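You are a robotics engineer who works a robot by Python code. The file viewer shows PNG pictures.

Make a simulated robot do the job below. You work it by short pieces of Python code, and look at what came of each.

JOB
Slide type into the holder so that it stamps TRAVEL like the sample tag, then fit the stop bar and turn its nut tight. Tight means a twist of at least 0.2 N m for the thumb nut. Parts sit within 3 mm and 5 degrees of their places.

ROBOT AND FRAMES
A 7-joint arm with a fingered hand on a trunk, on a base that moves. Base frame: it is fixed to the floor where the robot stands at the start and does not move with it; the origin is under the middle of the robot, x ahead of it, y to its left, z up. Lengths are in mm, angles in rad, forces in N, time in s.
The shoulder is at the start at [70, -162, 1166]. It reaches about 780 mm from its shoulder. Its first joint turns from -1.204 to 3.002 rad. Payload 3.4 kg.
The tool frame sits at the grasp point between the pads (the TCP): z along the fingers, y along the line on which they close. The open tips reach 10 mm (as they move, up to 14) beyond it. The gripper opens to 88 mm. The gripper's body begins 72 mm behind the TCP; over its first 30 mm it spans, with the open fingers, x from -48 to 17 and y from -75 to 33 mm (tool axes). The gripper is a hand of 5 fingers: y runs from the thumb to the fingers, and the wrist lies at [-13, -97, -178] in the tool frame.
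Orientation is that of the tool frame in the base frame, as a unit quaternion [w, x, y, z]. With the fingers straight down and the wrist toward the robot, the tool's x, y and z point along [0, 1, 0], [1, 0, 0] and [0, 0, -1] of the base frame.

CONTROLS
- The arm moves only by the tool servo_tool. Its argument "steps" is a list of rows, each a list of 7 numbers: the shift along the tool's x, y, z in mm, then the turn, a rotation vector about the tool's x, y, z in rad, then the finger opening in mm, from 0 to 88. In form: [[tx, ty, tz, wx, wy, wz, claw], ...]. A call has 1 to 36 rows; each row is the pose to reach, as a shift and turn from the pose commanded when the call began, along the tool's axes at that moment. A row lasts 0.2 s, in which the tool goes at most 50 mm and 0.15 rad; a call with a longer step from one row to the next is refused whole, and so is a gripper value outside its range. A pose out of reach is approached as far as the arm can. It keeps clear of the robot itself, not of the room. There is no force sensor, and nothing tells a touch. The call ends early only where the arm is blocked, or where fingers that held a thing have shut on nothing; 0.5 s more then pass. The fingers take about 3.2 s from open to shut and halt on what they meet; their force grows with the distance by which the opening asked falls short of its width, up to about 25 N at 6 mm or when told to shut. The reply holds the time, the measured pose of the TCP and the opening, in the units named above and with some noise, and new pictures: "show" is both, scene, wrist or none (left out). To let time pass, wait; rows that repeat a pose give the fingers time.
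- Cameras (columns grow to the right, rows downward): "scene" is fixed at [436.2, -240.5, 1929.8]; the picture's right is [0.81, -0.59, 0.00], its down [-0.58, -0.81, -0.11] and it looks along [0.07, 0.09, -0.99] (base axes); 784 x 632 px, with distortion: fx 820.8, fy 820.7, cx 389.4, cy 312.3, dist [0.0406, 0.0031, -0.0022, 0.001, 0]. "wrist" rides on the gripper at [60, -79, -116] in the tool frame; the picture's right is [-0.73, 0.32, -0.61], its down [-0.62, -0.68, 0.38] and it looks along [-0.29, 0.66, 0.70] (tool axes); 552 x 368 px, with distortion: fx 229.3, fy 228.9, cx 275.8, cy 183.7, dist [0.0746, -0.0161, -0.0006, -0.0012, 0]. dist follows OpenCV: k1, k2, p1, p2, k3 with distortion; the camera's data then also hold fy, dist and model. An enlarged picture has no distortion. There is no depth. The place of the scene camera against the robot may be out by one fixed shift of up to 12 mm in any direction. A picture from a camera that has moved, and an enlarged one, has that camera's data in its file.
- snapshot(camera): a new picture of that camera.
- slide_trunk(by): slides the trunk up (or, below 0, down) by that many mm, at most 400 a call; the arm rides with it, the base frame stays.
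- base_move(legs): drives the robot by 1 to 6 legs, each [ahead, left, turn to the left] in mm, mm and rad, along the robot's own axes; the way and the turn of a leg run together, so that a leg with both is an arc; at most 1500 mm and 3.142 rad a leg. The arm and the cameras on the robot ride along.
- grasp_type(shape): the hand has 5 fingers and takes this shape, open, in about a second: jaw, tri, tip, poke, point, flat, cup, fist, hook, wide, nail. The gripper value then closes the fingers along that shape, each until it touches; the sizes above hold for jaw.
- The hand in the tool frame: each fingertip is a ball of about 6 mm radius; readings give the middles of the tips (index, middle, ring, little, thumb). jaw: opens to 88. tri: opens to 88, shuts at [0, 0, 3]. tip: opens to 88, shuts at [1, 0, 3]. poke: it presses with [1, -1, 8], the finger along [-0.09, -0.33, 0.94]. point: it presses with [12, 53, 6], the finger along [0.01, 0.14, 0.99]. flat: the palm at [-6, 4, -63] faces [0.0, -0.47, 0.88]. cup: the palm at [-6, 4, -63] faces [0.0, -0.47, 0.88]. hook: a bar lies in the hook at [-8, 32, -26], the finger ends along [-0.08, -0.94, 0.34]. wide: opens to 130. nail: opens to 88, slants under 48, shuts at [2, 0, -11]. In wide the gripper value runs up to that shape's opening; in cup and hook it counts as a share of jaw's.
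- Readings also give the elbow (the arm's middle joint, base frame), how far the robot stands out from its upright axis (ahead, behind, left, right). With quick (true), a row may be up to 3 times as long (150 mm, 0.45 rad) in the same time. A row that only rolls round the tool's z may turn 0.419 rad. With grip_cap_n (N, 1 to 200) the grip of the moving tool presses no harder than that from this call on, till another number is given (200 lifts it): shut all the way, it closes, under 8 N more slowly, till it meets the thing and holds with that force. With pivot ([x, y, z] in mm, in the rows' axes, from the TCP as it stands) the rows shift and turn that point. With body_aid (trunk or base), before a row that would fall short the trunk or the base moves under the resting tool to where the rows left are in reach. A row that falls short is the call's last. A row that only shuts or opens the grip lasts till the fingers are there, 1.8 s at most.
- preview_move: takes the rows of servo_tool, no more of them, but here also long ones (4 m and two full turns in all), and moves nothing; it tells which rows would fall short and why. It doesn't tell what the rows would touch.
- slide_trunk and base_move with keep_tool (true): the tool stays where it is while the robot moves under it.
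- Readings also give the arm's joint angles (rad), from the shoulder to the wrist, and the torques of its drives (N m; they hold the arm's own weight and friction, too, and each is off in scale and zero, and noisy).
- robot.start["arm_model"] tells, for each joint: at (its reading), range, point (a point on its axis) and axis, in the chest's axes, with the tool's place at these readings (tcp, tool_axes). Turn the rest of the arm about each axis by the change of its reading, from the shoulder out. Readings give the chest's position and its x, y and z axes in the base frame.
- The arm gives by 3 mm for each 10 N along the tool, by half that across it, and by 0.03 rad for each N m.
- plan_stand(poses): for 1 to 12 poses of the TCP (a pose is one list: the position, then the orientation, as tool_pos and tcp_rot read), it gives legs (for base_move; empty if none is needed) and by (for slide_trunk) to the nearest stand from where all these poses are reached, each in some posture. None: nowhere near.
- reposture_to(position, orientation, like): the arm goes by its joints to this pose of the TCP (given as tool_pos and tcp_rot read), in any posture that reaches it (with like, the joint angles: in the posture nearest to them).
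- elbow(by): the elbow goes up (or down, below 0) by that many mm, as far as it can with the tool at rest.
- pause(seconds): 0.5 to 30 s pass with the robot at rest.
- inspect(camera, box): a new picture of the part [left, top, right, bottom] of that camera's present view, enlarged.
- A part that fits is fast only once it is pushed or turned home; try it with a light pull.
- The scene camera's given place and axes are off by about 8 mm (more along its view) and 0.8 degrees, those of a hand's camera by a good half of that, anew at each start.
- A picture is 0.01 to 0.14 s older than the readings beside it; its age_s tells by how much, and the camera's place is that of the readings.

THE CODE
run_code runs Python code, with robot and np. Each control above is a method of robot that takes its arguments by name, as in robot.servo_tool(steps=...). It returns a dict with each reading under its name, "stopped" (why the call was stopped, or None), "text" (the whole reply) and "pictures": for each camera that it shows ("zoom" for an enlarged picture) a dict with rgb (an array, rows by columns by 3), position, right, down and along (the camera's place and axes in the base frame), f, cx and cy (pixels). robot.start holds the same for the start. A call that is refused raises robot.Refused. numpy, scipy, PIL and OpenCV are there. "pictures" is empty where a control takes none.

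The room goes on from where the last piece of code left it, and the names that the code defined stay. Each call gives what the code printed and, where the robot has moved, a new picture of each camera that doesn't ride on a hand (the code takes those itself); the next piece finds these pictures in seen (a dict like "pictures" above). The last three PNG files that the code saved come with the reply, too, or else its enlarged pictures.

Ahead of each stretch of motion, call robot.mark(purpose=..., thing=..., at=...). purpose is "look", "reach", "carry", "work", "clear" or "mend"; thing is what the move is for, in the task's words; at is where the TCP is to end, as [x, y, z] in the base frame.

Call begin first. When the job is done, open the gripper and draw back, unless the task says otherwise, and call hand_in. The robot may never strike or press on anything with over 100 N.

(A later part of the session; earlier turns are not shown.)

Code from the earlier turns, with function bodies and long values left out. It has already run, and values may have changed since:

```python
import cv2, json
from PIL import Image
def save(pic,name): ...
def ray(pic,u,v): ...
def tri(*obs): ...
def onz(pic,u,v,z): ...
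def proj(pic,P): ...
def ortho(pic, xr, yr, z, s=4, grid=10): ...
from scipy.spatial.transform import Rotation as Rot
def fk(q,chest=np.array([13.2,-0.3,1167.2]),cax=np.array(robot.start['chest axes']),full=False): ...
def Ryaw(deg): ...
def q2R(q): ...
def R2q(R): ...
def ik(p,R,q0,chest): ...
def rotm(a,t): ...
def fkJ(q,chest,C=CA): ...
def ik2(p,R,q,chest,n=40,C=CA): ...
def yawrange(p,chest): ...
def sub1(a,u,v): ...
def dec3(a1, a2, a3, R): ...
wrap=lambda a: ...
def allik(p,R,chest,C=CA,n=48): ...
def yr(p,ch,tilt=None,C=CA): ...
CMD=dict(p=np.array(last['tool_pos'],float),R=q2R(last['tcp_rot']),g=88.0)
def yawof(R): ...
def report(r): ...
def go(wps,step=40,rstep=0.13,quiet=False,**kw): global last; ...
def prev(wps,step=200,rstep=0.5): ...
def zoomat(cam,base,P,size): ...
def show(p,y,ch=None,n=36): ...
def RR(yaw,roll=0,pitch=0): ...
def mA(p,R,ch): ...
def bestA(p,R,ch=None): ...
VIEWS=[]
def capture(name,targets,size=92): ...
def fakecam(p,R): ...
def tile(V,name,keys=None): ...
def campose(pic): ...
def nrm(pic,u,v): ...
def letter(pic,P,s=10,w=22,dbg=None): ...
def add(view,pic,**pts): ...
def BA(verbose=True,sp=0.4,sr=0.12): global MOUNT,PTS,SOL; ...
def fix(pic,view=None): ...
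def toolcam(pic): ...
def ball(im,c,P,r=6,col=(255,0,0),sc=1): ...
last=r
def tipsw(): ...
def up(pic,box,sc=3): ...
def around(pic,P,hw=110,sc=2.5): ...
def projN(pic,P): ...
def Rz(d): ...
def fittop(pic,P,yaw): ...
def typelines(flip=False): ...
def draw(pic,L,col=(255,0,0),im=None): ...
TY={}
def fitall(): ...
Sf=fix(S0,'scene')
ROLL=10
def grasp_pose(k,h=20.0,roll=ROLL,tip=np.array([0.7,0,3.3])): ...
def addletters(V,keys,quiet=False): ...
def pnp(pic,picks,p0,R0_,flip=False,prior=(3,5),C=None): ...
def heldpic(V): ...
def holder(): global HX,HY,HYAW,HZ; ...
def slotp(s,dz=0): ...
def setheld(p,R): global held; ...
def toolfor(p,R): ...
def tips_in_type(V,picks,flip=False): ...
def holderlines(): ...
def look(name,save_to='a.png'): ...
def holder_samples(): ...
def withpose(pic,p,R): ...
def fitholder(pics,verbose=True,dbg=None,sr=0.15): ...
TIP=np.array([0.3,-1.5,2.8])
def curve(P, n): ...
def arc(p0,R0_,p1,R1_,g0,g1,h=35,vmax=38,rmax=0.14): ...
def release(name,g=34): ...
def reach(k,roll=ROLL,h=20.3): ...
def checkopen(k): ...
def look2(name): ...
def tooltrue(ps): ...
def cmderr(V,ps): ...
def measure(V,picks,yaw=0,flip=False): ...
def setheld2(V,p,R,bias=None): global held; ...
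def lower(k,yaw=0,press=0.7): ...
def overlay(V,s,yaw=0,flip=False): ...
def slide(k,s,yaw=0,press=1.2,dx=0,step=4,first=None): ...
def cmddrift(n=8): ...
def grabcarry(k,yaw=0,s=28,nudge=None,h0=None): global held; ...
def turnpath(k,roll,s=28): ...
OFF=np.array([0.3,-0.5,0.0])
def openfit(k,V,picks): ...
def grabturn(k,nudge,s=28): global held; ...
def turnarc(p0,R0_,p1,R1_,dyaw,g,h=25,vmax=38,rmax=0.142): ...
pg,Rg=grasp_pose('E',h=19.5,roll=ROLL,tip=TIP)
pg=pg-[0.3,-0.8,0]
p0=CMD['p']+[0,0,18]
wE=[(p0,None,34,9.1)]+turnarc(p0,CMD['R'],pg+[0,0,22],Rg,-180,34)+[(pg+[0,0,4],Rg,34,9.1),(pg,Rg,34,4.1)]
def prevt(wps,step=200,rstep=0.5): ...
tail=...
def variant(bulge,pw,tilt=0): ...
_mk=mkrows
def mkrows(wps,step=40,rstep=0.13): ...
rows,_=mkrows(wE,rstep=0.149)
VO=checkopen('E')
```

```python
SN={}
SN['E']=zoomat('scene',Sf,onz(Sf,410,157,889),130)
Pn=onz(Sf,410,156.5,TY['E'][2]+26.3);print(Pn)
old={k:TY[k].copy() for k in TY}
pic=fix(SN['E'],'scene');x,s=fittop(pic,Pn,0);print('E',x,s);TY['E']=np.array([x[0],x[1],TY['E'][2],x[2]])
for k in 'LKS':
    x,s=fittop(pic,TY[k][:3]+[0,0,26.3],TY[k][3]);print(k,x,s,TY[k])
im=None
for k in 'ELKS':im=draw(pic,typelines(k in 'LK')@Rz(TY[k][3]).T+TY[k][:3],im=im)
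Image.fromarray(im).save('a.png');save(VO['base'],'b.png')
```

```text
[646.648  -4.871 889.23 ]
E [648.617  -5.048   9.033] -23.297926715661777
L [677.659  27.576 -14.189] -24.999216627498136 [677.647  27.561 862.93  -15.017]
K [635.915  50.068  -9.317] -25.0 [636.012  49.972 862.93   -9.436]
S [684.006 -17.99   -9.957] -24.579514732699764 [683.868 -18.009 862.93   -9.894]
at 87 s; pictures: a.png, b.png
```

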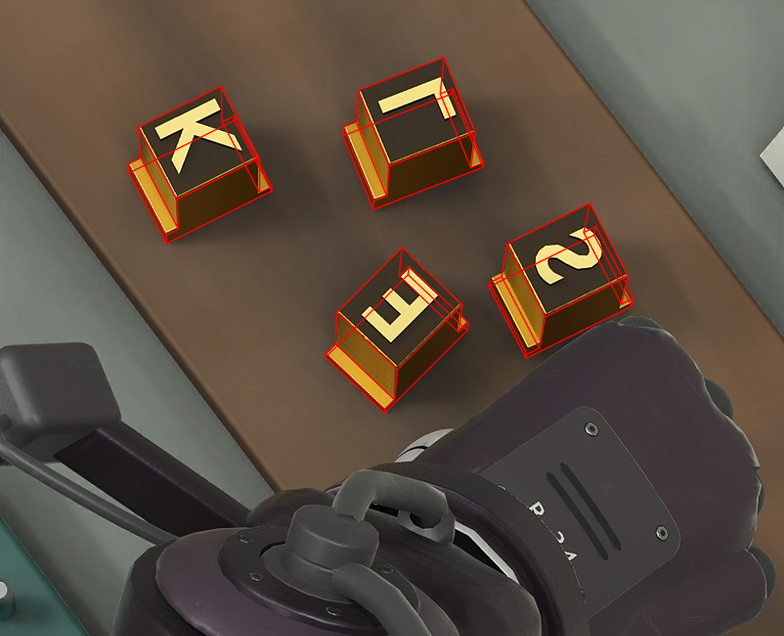

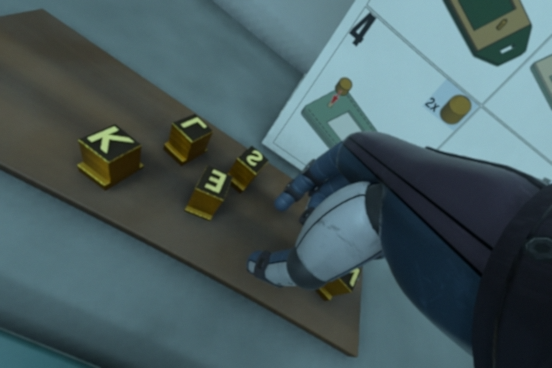

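```python
Vm=[v for v in VIEWS if v['name']=='V2'][-1];w=up(withpose(Vm['z']['wide'],*Vm['ps']),(0,0,552,368),2);s=fix(zoomat('scene',Sf,[500,0,885],100),'scene')
P,e=tri((w,679,98),(s,352,342));pt_,Rt_=tooltrue(Vm['ps']);print(P,e,Rt_.T@(P-pt_))
z=zoomat('wrist',fix(VO['base']),CMD['p']+CMD['R']@[4,27,-8],92);zc=up(toolcam(z),(0,0,552,368),2)
xs=(Rt_.T@(P-pt_))[0]
L=[[[xs,y,-40],[xs,y,10]] for y in range(10,51,5)]+[[[xs,10,zz],[xs,50,zz]] for zz in range(-40,11,5)]
im=draw(zc,np.array(L,float),col=(255,80,80))
for y in range(10,51,10):u,v=proj(zc,[xs,y,10]);cv2.putText(im,'y%d'%y,(int(u)-30,int(v)),0,0.5,(255,255,0),1)
for zz in range(-40,11,10):u,v=proj(zc,[xs,10,zz]);cv2.putText(im,'z%d'%zz,(int(u),int(v)+15),0,0.5,(255,255,0),1)
Image.fromarray(im).save('a.png')
for roll in(0,5):print(roll,prevt([(CMD['p']+[0,0,25],None,0),([650,-5,910],RR(9,roll),0),([650,-5,885],None,0),([650,-5,920],None,0),([515,14,918],RR(0,roll),0),([515,14,898],RR(0,roll),0),([515,2,888],RR(0,roll),0),([515,-40,888],RR(0,roll),0)],step=40))
```

```text
[491.8  -1.3 895.6] [0.2, 0.2] [ 5.398 22.72  -7.033]
0 (13, 'every row is in reach')
5 (13, 'every row is in reach')
at 87 s; pictures: scene, a.png
```

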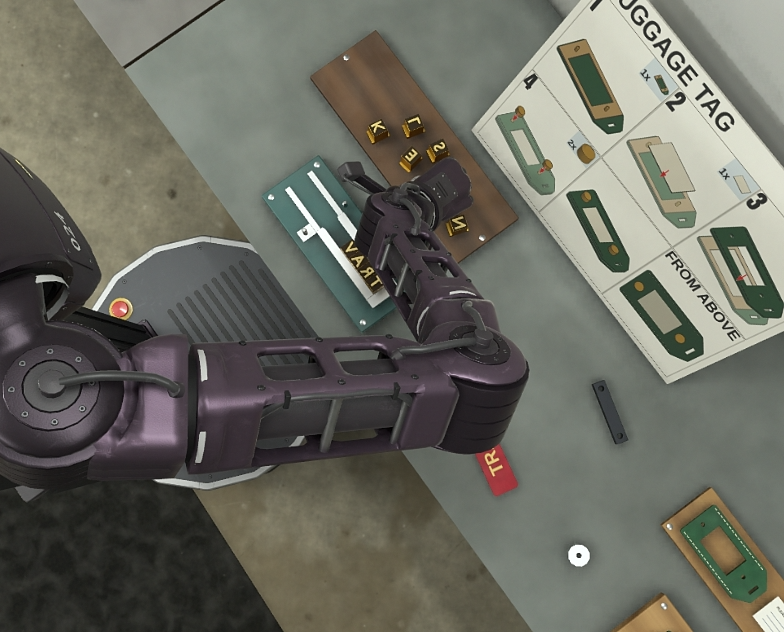

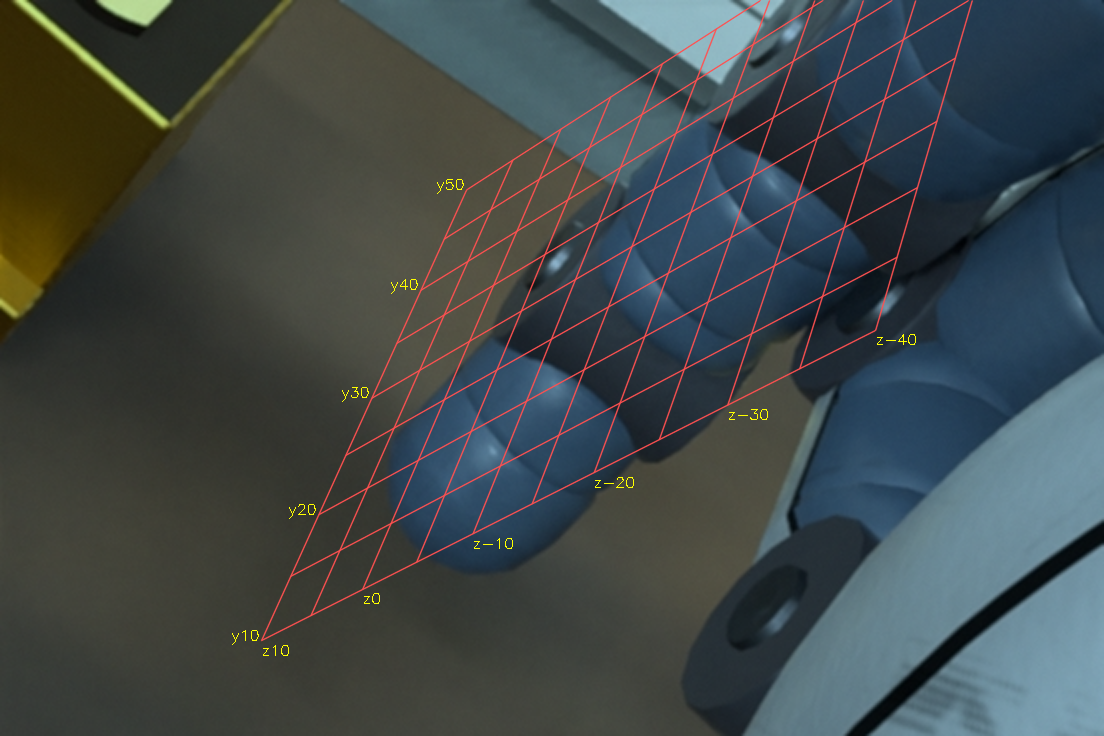

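```python
pg,Rg=grasp_pose('E',h=20,roll=5,tip=TIP);pg=pg+Rz(9)@[-0.5,2.0,0]-[0.5,0,1.0];Rg=Rz(1.5)@Rg
robot.mark(purpose='mend',thing='type E',at=list(pg))
p0=CMD['p'].copy()
go([(p0+[0,2,9],None,30,20),(p0+[1,8,19],RR(2,9),29,20),((p0+pg)/2+[0,0,26],RR(6,7),29,20),(pg+[-1,-7,23],Rg,29,20),(pg+[0,-1,18],Rg,29,20),(pg+[0,0,15],Rg,29,20)])
def checkopen(k,others=''):
    V=capture('o'+k,{});z=zoomat('wrist',fix(V['base']),TY[k][:3]+[0,0,18],130);pic=up(fix(z),(0,0,552,368),1.5);im=None
    for j in k+others:im=draw(pic,typelines(j in 'VLK')@Rz(TY[j][3]).T+TY[j][:3],im=im)
    Image.fromarray(im).save('a.png');return V
VO=checkopen('E','S')
```

```text
t 88.4 pos [649.3, -2.9, 900.0] err [0.4 0.6 0.3] rerr(deg) [-0.1  -0.15  0.1 ] yaw 10.6 open 30.3 stopped None
   q [1.175, 0.482, -2.161, 1.641, 0.164, -0.808, 1.911] tq [11.29, 0.2, 3.4, 1.21, -0.33, -0.11, -0.02] tips [0.5, 20.2, 3.3] [0.4, -21.4, 1.7] chest [187.1, 46.9, 1378.0] [0.0008, -0.0014, 1.0]
   !! joints allow a turn about the tool's z of: [2.443, -2.269]
at 88 s; pictures: scene, a.png
```

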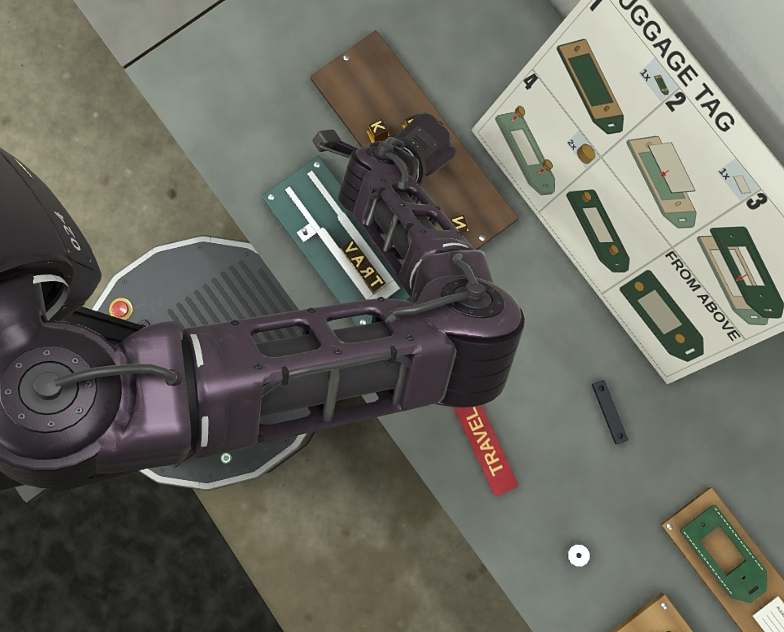

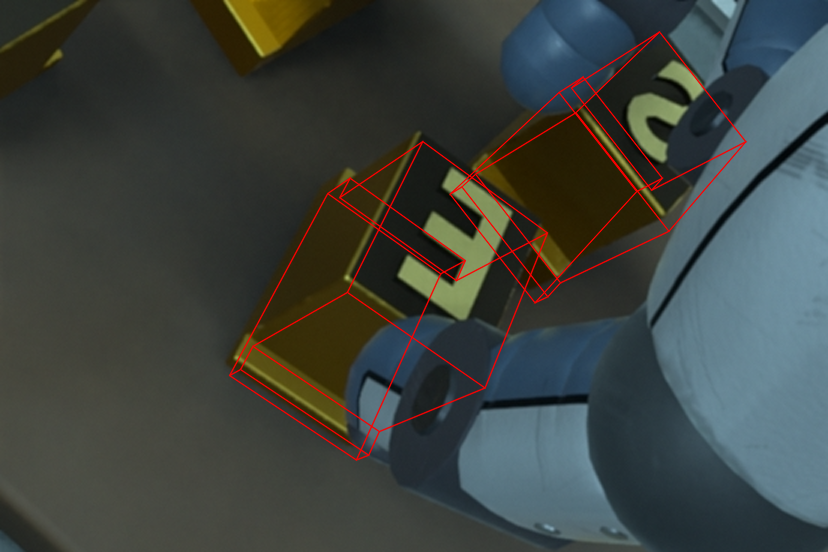

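```python
e=openfit('E',VO,dict(a=(345,277),b=(418,131),c=(546,226),nf=(233,358),ff=(346,169)))
z=zoomat('wrist',fix(VO['base']),TY['E'][:3]+[0,0,18],130);pt=toolcam(up(z,(0,0,552,368),1.5))
pS,RS=pnp(pt,dict(a=(580,108),d=(662,215),b=(659,33),nf=(472,165)),CMD['R'].T@(TY['S'][:3]-CMD['p']),CMD['R'].T@Rz(TY['S'][3]),prior=(1.5,1),flip=True)
print('S corner rel. index tip (world axes)',CMD['R']@(pS+RS@[-10,9,26]-np.array(last['fingertips'][0])))
save(pt,'a.png')
```

```text
pose [-2.89 -2.07 35.42] rpy [175.21  -0.01  92.23] rms px 1.7
pinch in type [ 0.437  0.473 32.776]
pose [-23.78  32.6   37.04] rpy [176.48   1.51 111.33] rms px 3.2
S corner rel. index tip (world axes) [ 7.989 -8.433 -9.498]
at 88 s; pictures: a.png
```

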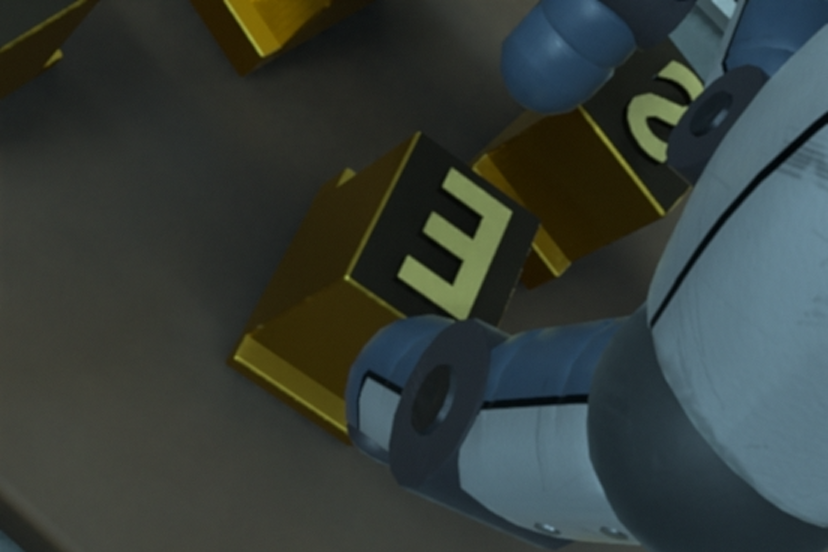

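```python
pg=CMD['p']+[-0.3,0.7,-14]
robot.mark(purpose='reach',thing='type E',at=list(pg))
go([(pg,None,29,4.7)])
grabcarry('E');VV=look2('E1');cmderr(VV,VV['ps'])
```

```text
t 89.4 pos [649.1, -2.9, 884.4] err [ 0.5 -0.1 -1.3] rerr(deg) [-0.1  -0.14 -0.06] yaw 10.5 open 30.3 stopped None
   q [1.134, 0.468, -2.15, 1.587, 0.14, -0.785, 1.918] tq [11.28, 0.2, 3.32, 0.93, -0.35, -0.03, -0.04] tips [0.5, 20.2, 3.3] [0.4, -21.4, 1.7] chest [187.2, 47.0, 1378.0] [0.0008, -0.0013, 1.0]
   !! joints allow a turn about the tool's z of: [2.269, -2.094]
t 90.9 pos [649.0, -3.1, 884.2] err [ 0.4 -0.3 -1.5] rerr(deg) [-0.1  -0.14 -0.06] yaw 10.5 open 17.9 stopped None
   q [1.134, 0.468, -2.15, 1.587, 0.138, -0.785, 1.918] tq [11.7, 0.18, 3.4, 1.26, -0.3, -0.03, -0.03] tips [0.5, 12.8, 3.6] [0.3, -14.2, 1.7] chest [187.2, 47.0, 1378.0] [0.0009, -0.0013, 1.0]
   !! joints allow a turn about the tool's z of: [2.269, -2.094]
t 93.9 pos [515.8, 20.9, 898.5] err [1.4 1.  0.6] rerr(deg) [ 0.02  0.12 -0.16] yaw 0.9 open 17.7 stopped None
   q [1.084, 0.374, -2.328, 1.993, 0.031, -1.37, 2.304] tq [9.3, 0.5, 2.56, 2.96, -0.47, -0.19, -0.05] tips [0.5, 12.8, 3.6] [1.0, -14.1, 2.6] chest [186.9, 47.3, 1378.2] [0.0006, -0.0011, 1.0]
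   !! joints allow a turn about the tool's z of: [0.0, -5.585]
cam corr [ 0.14 -0.02  2.07] [ 0.06  0.01 -0.05] n 142 med res mm 0.11
E1 true-cmd [ 1.82 -0.08  1.3 ] [ 0.19  0.17 -0.24]
at 94 s; pictures: scene, a.png
```

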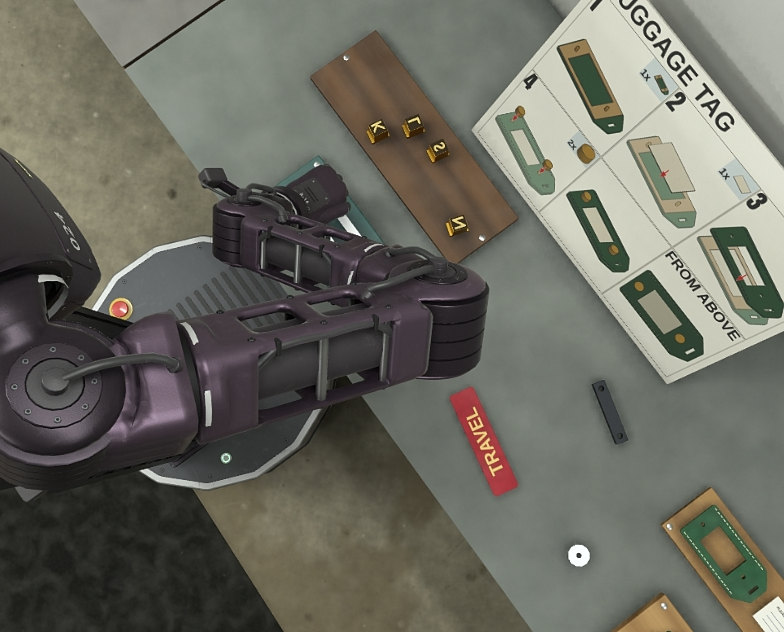

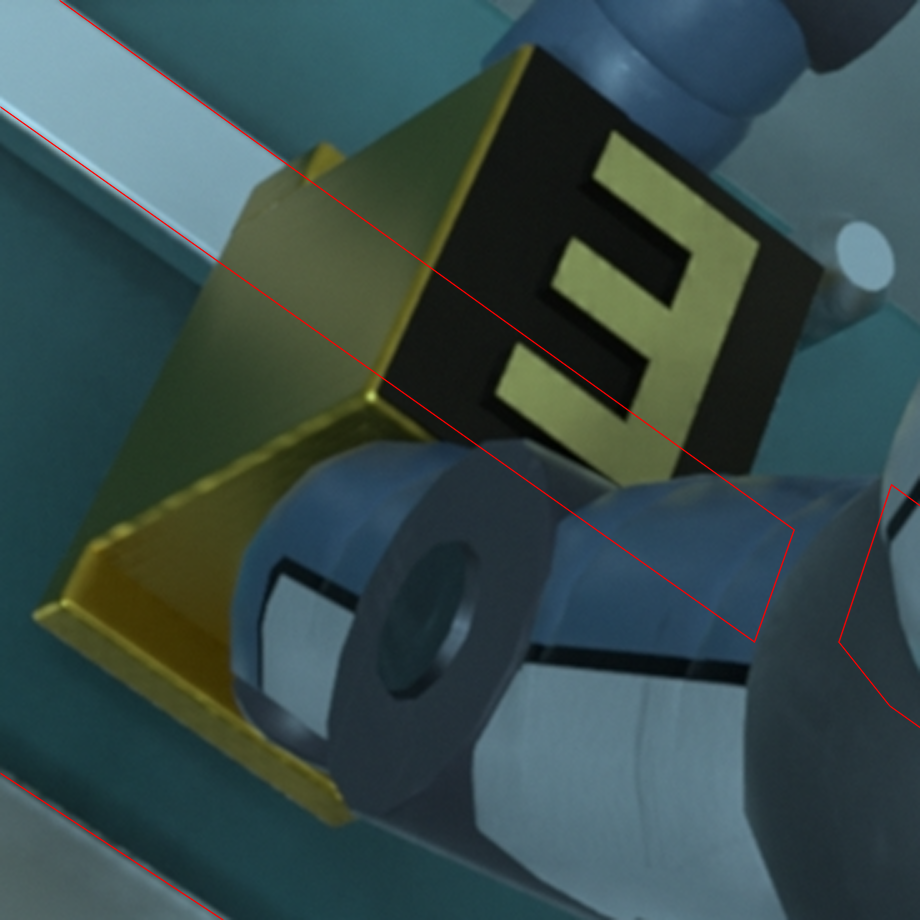

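```python
p,R=measure(VV,dict(a=(368,397),b=(527,43),c=(825,268),nf=(63,603),nb=(32,616),ff=(322,141),fb=(253,187),nb2=(337,828)))
setheld2(VV,p,R,bias=[1.3,0,0.8]);lower('E',press=1.0);VV=look2('E2');overlay(VV,13)
```

```text
pose [515.74  19.71 877.51] rpy [ 1.89  1.14 -0.41] rms px 2.2
in holder [ 1.614 30.139 10.365]
index [12.933  1.773 18.33 ] thumb [-13.984   1.624  18.92 ]
t 95.7 pos [511.8, 2.4, 889.2] err [-1.  -0.9  2.2] rerr(deg) [ 0.15  0.42 -0.27] yaw 0.8 open 17.8 stopped None
   q [0.92, 0.503, -2.154, 1.986, -0.07, -1.379, 2.107] tq [7.54, 0.84, 2.01, 2.6, -0.33, -0.12, -0.07] tips [0.5, 12.8, 3.6] [1.0, -14.1, 2.6] chest [185.6, 46.8, 1375.6] [0.0003, -0.0015, 1.0]
   !! joints allow a turn about the tool's z of: [0.0, -5.236]
cam corr [ 0.52 -0.8   0.48] [ 0.11 -0.07  0.01] n 143 med res mm 0.13
E2 true-cmd [ 0.12 -0.82  1.88] [ 0.36  0.2  -0.26]
at 96 s; pictures: scene, a.png
```

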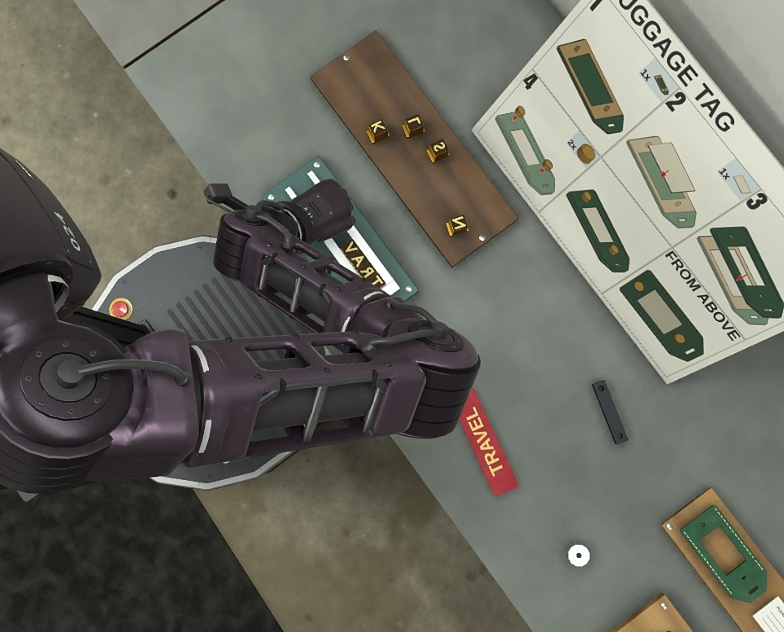

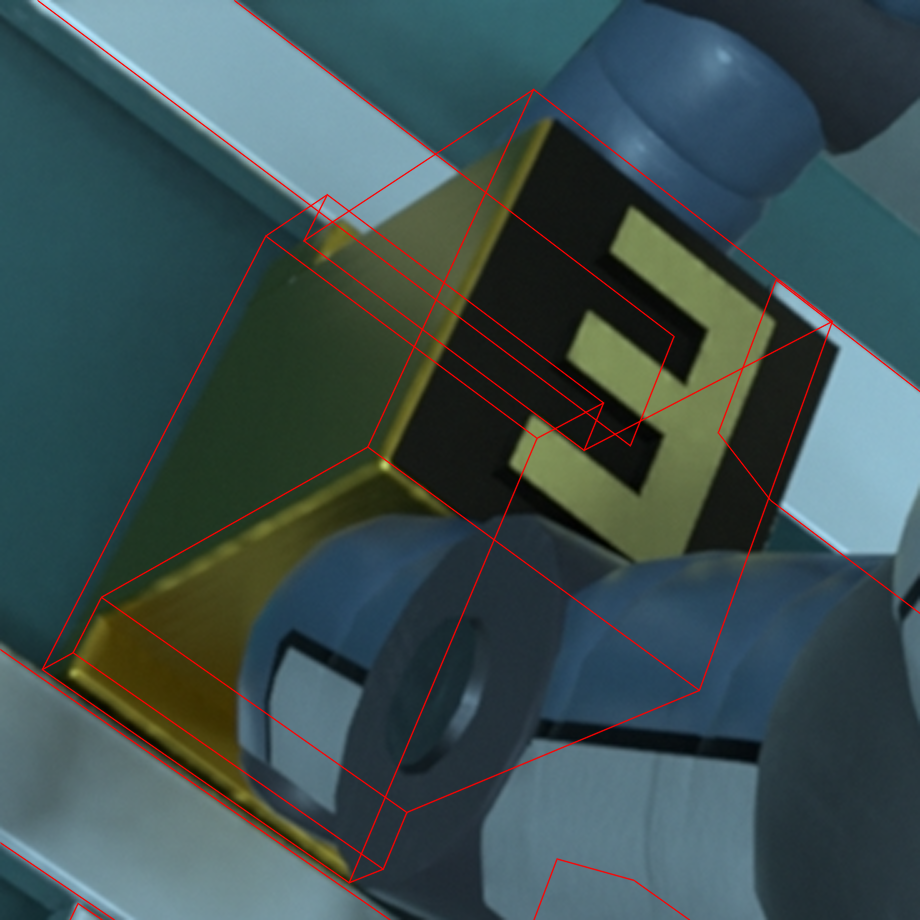

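```python
p,R=measure(VV,dict(a=(382,465),b=(545,117),c=(841,347),nf=(67,675),ff=(335,217)))
slide('E',-6,press=1.3,dx=0.6,first=(12,4))
lag=last['tool_pos'][1]-CMD['p'][1]
if lag<3 and 11<last['opening']<19 and abs(last['joint torques'][1])<5:
    slide('E',-30.5,press=0.7,dx=0.5,first=(-24,6),step=3);VV=look2('E4');overlay(VV,-28.8)
else:
    VV=look2('E3');overlay(VV,-6)
```

```text
pose [512.43   2.49 868.05] rpy [ 0.52  0.21 -1.28] rms px 1.8
in holder [-1.558 12.894  0.899]
index [13.251  1.389 17.52 ] thumb [-13.662   0.855  18.033]
t 97.1 pos [513.2, -14.5, 889.1] err [-0.1  1.2  2.4] rerr(deg) [ 0.15 -0.23 -0.05] yaw 1.0 open 17.7 stopped None
   q [0.878, 0.583, -2.105, 2.0, -0.119, -1.342, 2.053] tq [7.14, 1.97, 1.42, 2.89, -0.16, -0.13, -0.09] tips [0.5, 12.8, 3.6] [1.0, -14.1, 2.6] chest [186.3, 46.9, 1376.4] [0.0002, -0.0013, 1.0]
   !! joints allow a turn about the tool's z of: [0.0, -5.236]
t 98.9 pos [511.7, -39.1, 887.6] err [-1.3  1.1  0.3] rerr(deg) [ 0.07  0.01 -0.12] yaw 0.9 open 17.8 stopped None
   q [0.84, 0.677, -2.059, 2.018, -0.166, -1.288, 2.007] tq [6.6, 3.9, 0.76, 2.15, 0.11, -0.47, -0.13] tips [0.5, 12.8, 3.6] [1.0, -14.1, 2.6] chest [186.8, 47.2, 1376.7] [0.0003, -0.0007, 1.0]
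   !! joints allow a turn about the tool's z of: [0.175, -5.236]
cam corr [-0.07 -0.07 -0.2 ] [-0.86 -0.04 -0.46] n 101 med res mm 0.08
E4 true-cmd [0.03 1.37 1.43] [-0.76 -0.19 -0.59]
at 99 s; pictures: scene, a.png
```

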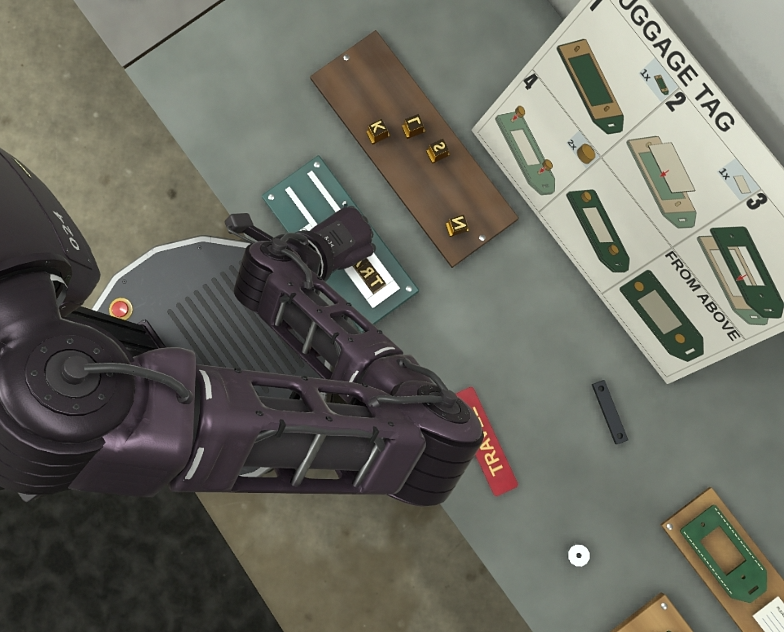

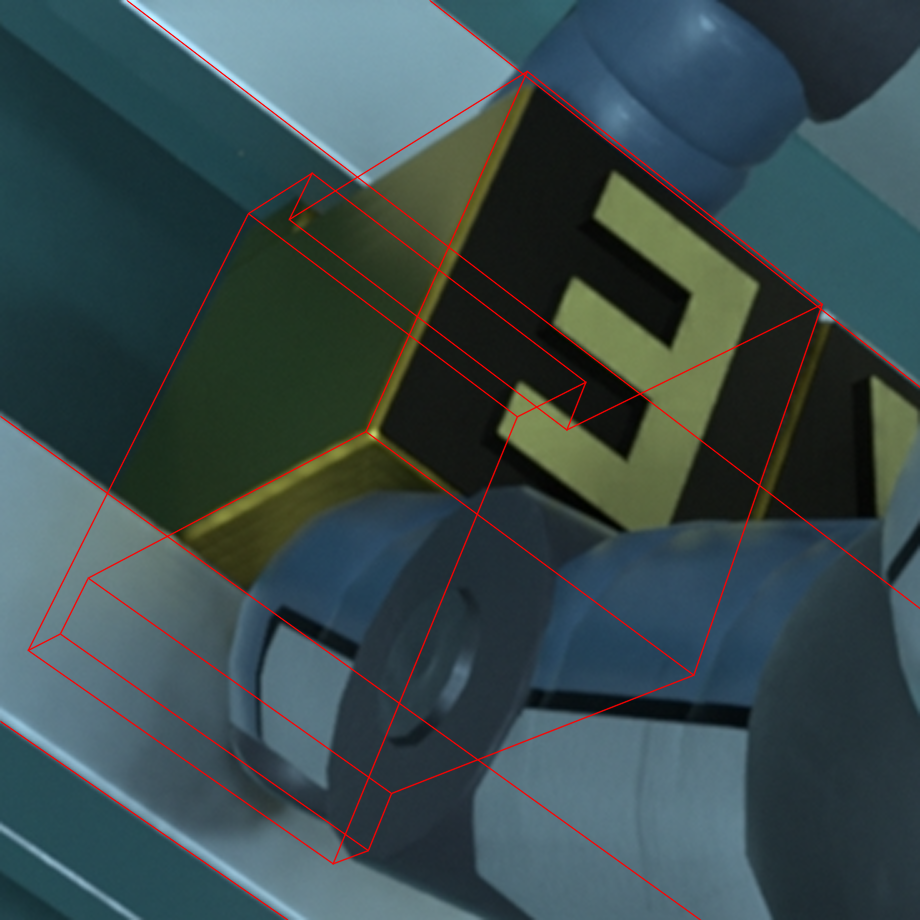

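```python
pic=fix(zoomat('scene',Sf,[660,20,885],130),'scene')
for k in 'LKS':
    x,s_=fittop(pic,TY[k][:3]+[0,0,26.3],TY[k][3]);print(k,x,round(s_,1))
P,e=tri((w,578,388),(s,576,179));Pt=Rt_.T@(P-pt_);print(P,e,Pt)
xs=Pt[0];zc=up(pt,(300,280,700,552),2.5)
L=[[[xs,y,-30],[xs,y,10]] for y in range(-45,-14,5)]+[[[xs,-45,zz],[xs,-15,zz]] for zz in range(-30,11,5)]
im=draw(zc,np.array(L,float),col=(255,80,80))
for y in range(-45,-14,10):u,v=proj(zc,[xs,y,10]);cv2.putText(im,'y%d'%y,(int(u)-10,int(v)),0,0.5,(255,255,0),1)
for zz in range(-30,11,10):u,v=proj(zc,[xs,-25,zz]);cv2.putText(im,'z%d'%zz,(int(u),int(v)+15),0,0.5,(0,255,255),1)
Image.fromarray(im).save('a.png')
```

```text
L [677.724  27.596 -14.47 ] -25.0
K [635.888  49.989  -9.323] -25.0
S [683.904 -18.03  -10.319] -25.0
[536.3  -2.7 901.1] [0.1, 0.1] [  6.664 -21.637 -13.617]
at 99 s; pictures: a.png
```

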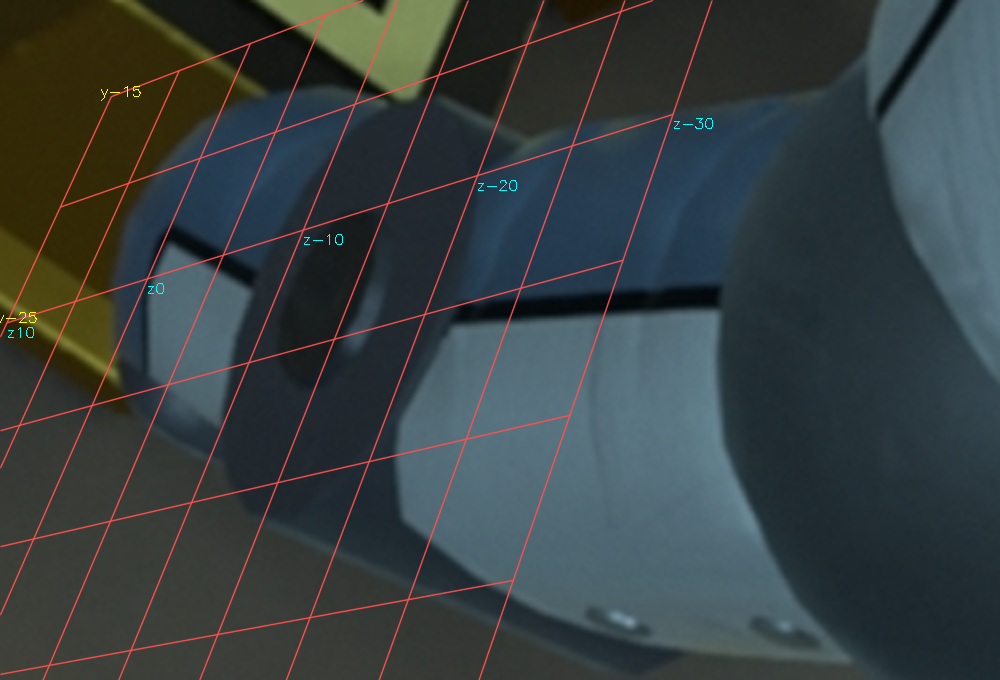

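```python
TY['L'][3]=-14.5
def reach(k,roll=ROLL,h=20.3,g=34):
    pg,Rg=grasp_pose(k,h=h,roll=roll,tip=TIP);pg=pg-OFF;p0=CMD['p']+[0,0,18]
    robot.mark(purpose='reach',thing='type '+k,at=list(pg))
    go([(p0,None,CMD['g'],9.1)]+arc(p0,CMD['R'],pg+[0,0,22],Rg,g,g,h=25)+[(pg+[0,0,4],Rg,g,6.1),(pg,Rg,g,4.1)],rstep=0.149)
OFF=np.array([0.2,-0.8,0.5])
release('type E',g=30);reach('L',roll=0,h=20,g=30);VO=checkopen('L','K')
```

```text
t 103.4 pos [680.2, 27.7, 885.3] err [1.4 0.  0.1] rerr(deg) [0.   0.   0.12] yaw -14.4 open 31.6 stopped None
   q [0.951, 0.276, -1.81, 1.374, 0.3, -1.199, 1.859] tq [11.41, -0.92, 3.42, 1.56, -0.43, -0.09, -0.04] tips [-0.6, 21.3, 3.1] [-0.4, -21.7, 1.9] chest [187.0, 48.7, 1376.1] [0.0008, -0.001, 1.0]
   !! joints allow a turn about the tool's z of: [1.222, -2.269]
at 103 s; pictures: scene, a.png
```

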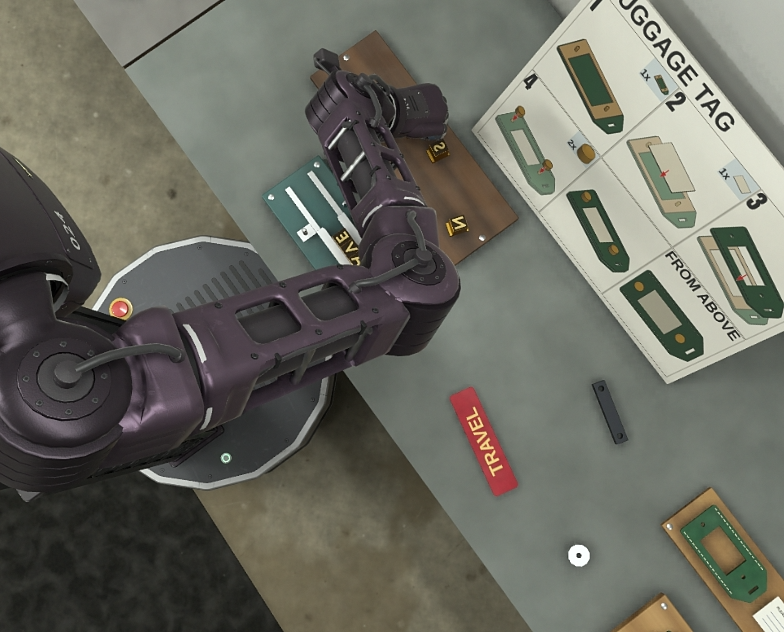

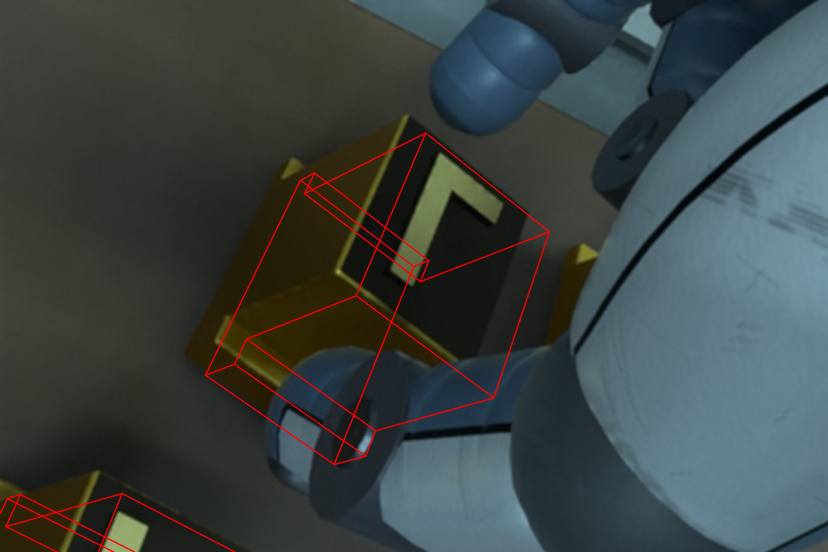

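```python
e=openfit('L',VO,dict(a=(336,271),b=(406,114),c=(529,212),nf=(215,342),nb=(185,353),ff=(291,157)))
assert np.abs(e-[0,0,19.8]).max()<3.5
_,_,wL=turnpath('L',0);t=prevt(wL+[(wL[-1][0]+[0,-40,-8],None,0)]);print(t);assert 'every' in t[1]
grabturn('L',np.array([0,0,20])-e*[0.5,0.8,1])
VV=look2('L1');eb=cmderr(VV,VV['ps'])
```

```text
pose [ 0.59 -2.25 22.79] rpy [-179.63   -0.32   90.  ] rms px 1.4
pinch in type [ 0.635 -0.159 19.999]
(32, 'every row is in reach')
t 105.1 pos [680.0, 27.2, 884.8] err [ 1.5 -0.7 -0.4] rerr(deg) [0.   0.   0.12] yaw -14.4 open 13.7 stopped None
   q [0.965, 0.274, -1.834, 1.377, 0.312, -1.196, 1.876] tq [12.32, -0.81, 3.33, 1.85, -0.4, -0.08, -0.05] tips [8.9, 9.2, 2.3] [-2.0, -15.8, 2.5] chest [187.3, 47.9, 1377.2] [0.0008, -0.001, 1.0]
   !! joints allow a turn about the tool's z of: [1.222, -2.269]
t 111.5 pos [513.5, 19.0, 899.8] err [0.5 1.8 0.4] rerr(deg) [0.   0.   0.12] yaw 179.7 open 13.8 stopped None
   q [1.201, 0.202, -2.15, 1.33, -1.15, 1.155, 0.96] tq [12.51, -0.59, 3.07, 0.99, 0.27, 0.33, -0.03] tips [0.6, 10.0, 3.0] [-1.1, -17.1, 2.4] chest [186.6, 47.9, 1375.8] [0.001, -0.0009, 1.0]
   !! joints allow a turn about the tool's z of: [1.396, -2.269]
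cam corr [0.97 0.53 0.08] [ 0.01 -0.   -0.04] n 106 med res mm 0.07
L1 true-cmd [1.22 1.59 1.72] [-0.1   0.06  0.15]
at 112 s; pictures: scene, a.png
```

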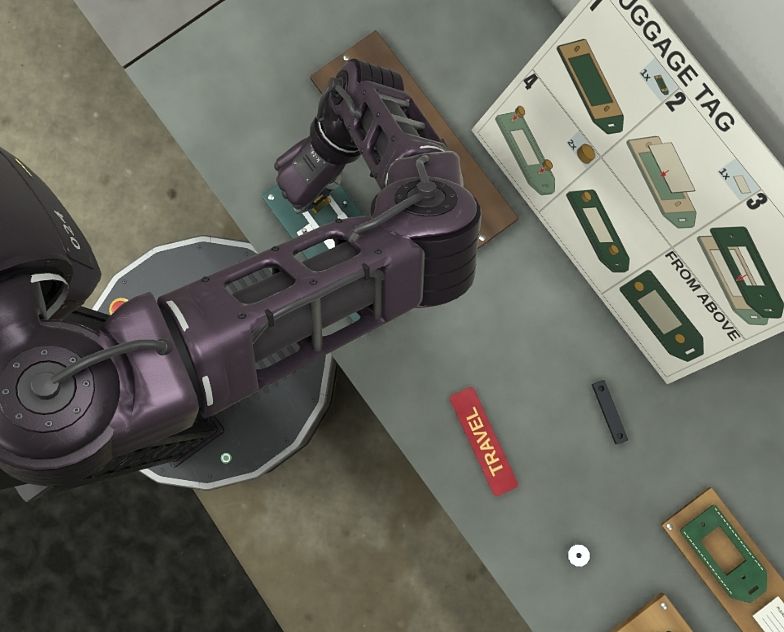

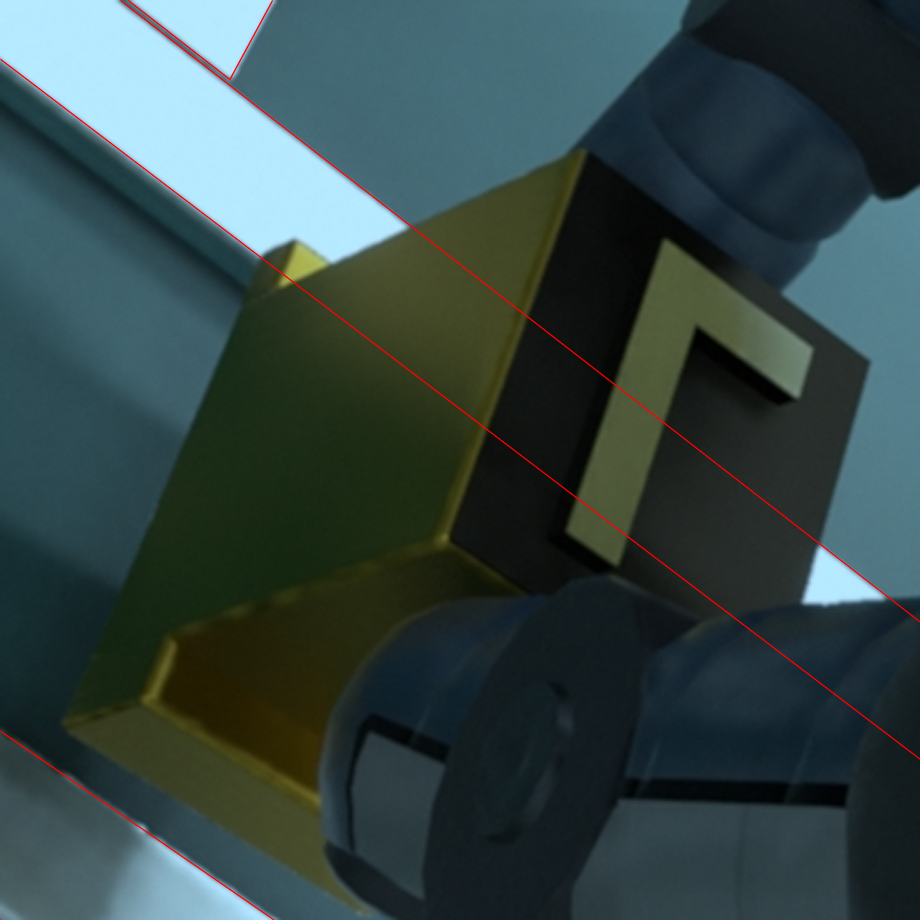

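```python
p,R=measure(VV,dict(a=(441,542),b=(581,147),c=(871,362),nf=(141,701),nb=(61,723),ff=(295,238),fb=(266,253)),flip=True)
setheld2(VV,p,R,bias=[1.6,0.5,1.1]);lower('L',yaw=180,press=0.8);VV=look2('L2');overlay(VV,13,180,True)
```

```text
pose [517.9   18.09 879.22] rpy [   2.5     0.52 -176.86] rms px 2.7
in holder [ 3.789 28.533 12.07 ]
index [13.489 -0.034 19.104] thumb [-13.669  -0.094  19.429]
t 113.4 pos [509.2, 4.4, 887.5] err [0.3 2.2 0.3] rerr(deg) [0.27 0.05 0.04] yaw 176.0 open 13.4 stopped None
   q [1.164, 0.276, -2.133, 1.337, -1.141, 1.107, 0.918] tq [10.46, 0.92, 1.16, 0.9, 0.11, 0.65, -0.05] tips [2.9, 9.9, 3.7] [-0.1, -17.1, 1.7] chest [186.5, 48.0, 1375.8] [0.0009, -0.0008, 1.0]
   !! joints allow a turn about the tool's z of: [2.967, -2.269]
cam corr [-0.11  1.28 -1.08] [-0.03 -0.03 -0.14] n 101 med res mm 0.05
L2 true-cmd [1.28 3.06 1.67] [ 0.13  0.05 -0.02]
at 113 s; pictures: scene, a.png
```

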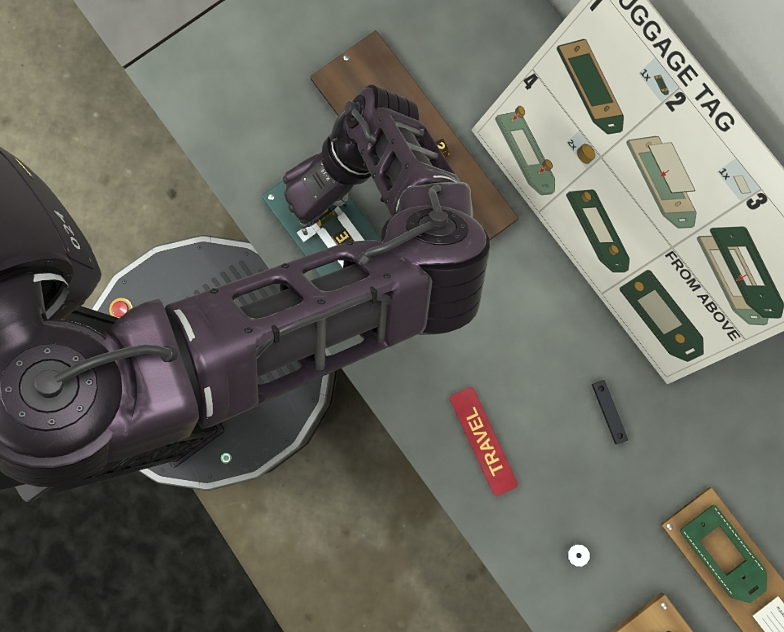

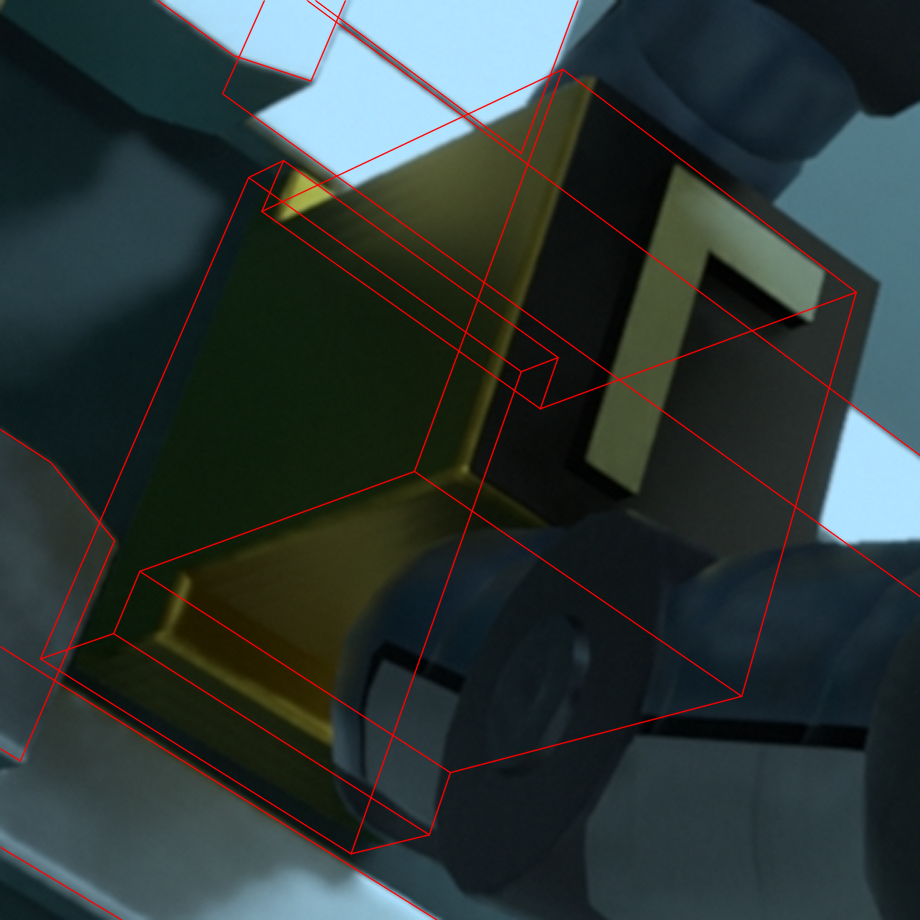

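```python
p,R=measure(VV,dict(a=(461,469),b=(591,75),c=(880,282),nf=(159,638),nb=(73,669),ff=(298,168)),flip=True)
save(zoomat('scene',Sf,[505,0,885],100),'b.png')
```

```text
pose [513.7    3.54 867.62] rpy [   0.38    1.05 -179.07] rms px 2.8
in holder [-0.294 13.949  0.478]
index [13.31   0.223 17.837] thumb [-13.894  -0.329  19.128]
at 113 s; pictures: b.png
```

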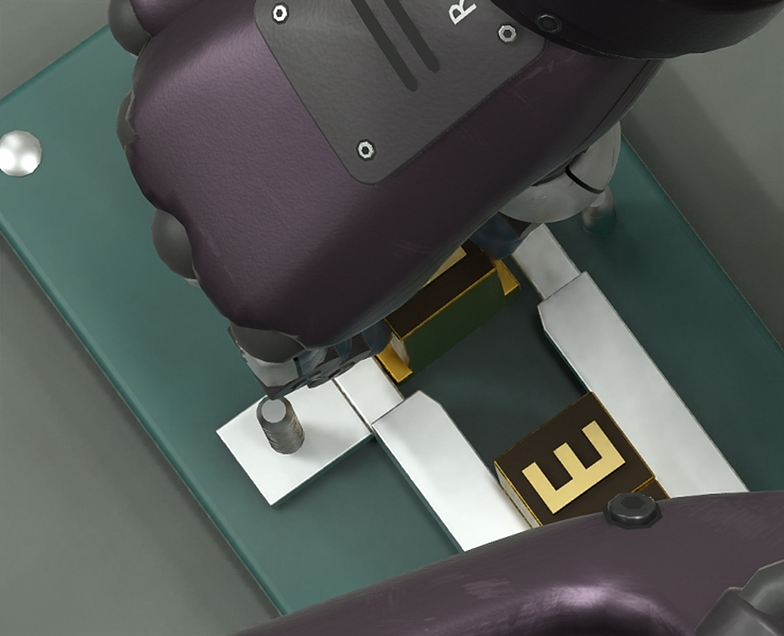

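```python
slide('L',-13.2,yaw=180,press=0.5,dx=0.2,first=(-7,4),step=3.2);VV=look2('L4');overlay(VV,-11,180,True)
save(up(VV['z']['wide'],(0,0,552,368),1.5),'b.png')
```

```text
t 115.3 pos [508.2, -22.3, 889.0] err [-0.7  1.7  1.5] rerr(deg) [0.27 0.05 0.12] yaw 176.1 open 13.5 stopped None
   q [1.175, 0.346, -2.143, 1.374, -1.154, 1.105, 0.883] tq [11.07, 1.95, 0.99, 0.28, 0.02, 1.23, 0.03] tips [0.7, 9.8, 2.8] [-1.1, -17.3, 1.9] chest [187.8, 48.1, 1376.0] [0.001, -0.0004, 1.0]
   !! joints allow a turn about the tool's z of: [3.142, -2.269]
cam corr [0.22 1.2  1.09] [-0.03 -0.03 -0.16] n 75 med res mm 0.05
L4 true-cmd [1.78 2.21 2.25] [0.11 0.07 0.06]
at 115 s; pictures: scene, a.png, b.png
```

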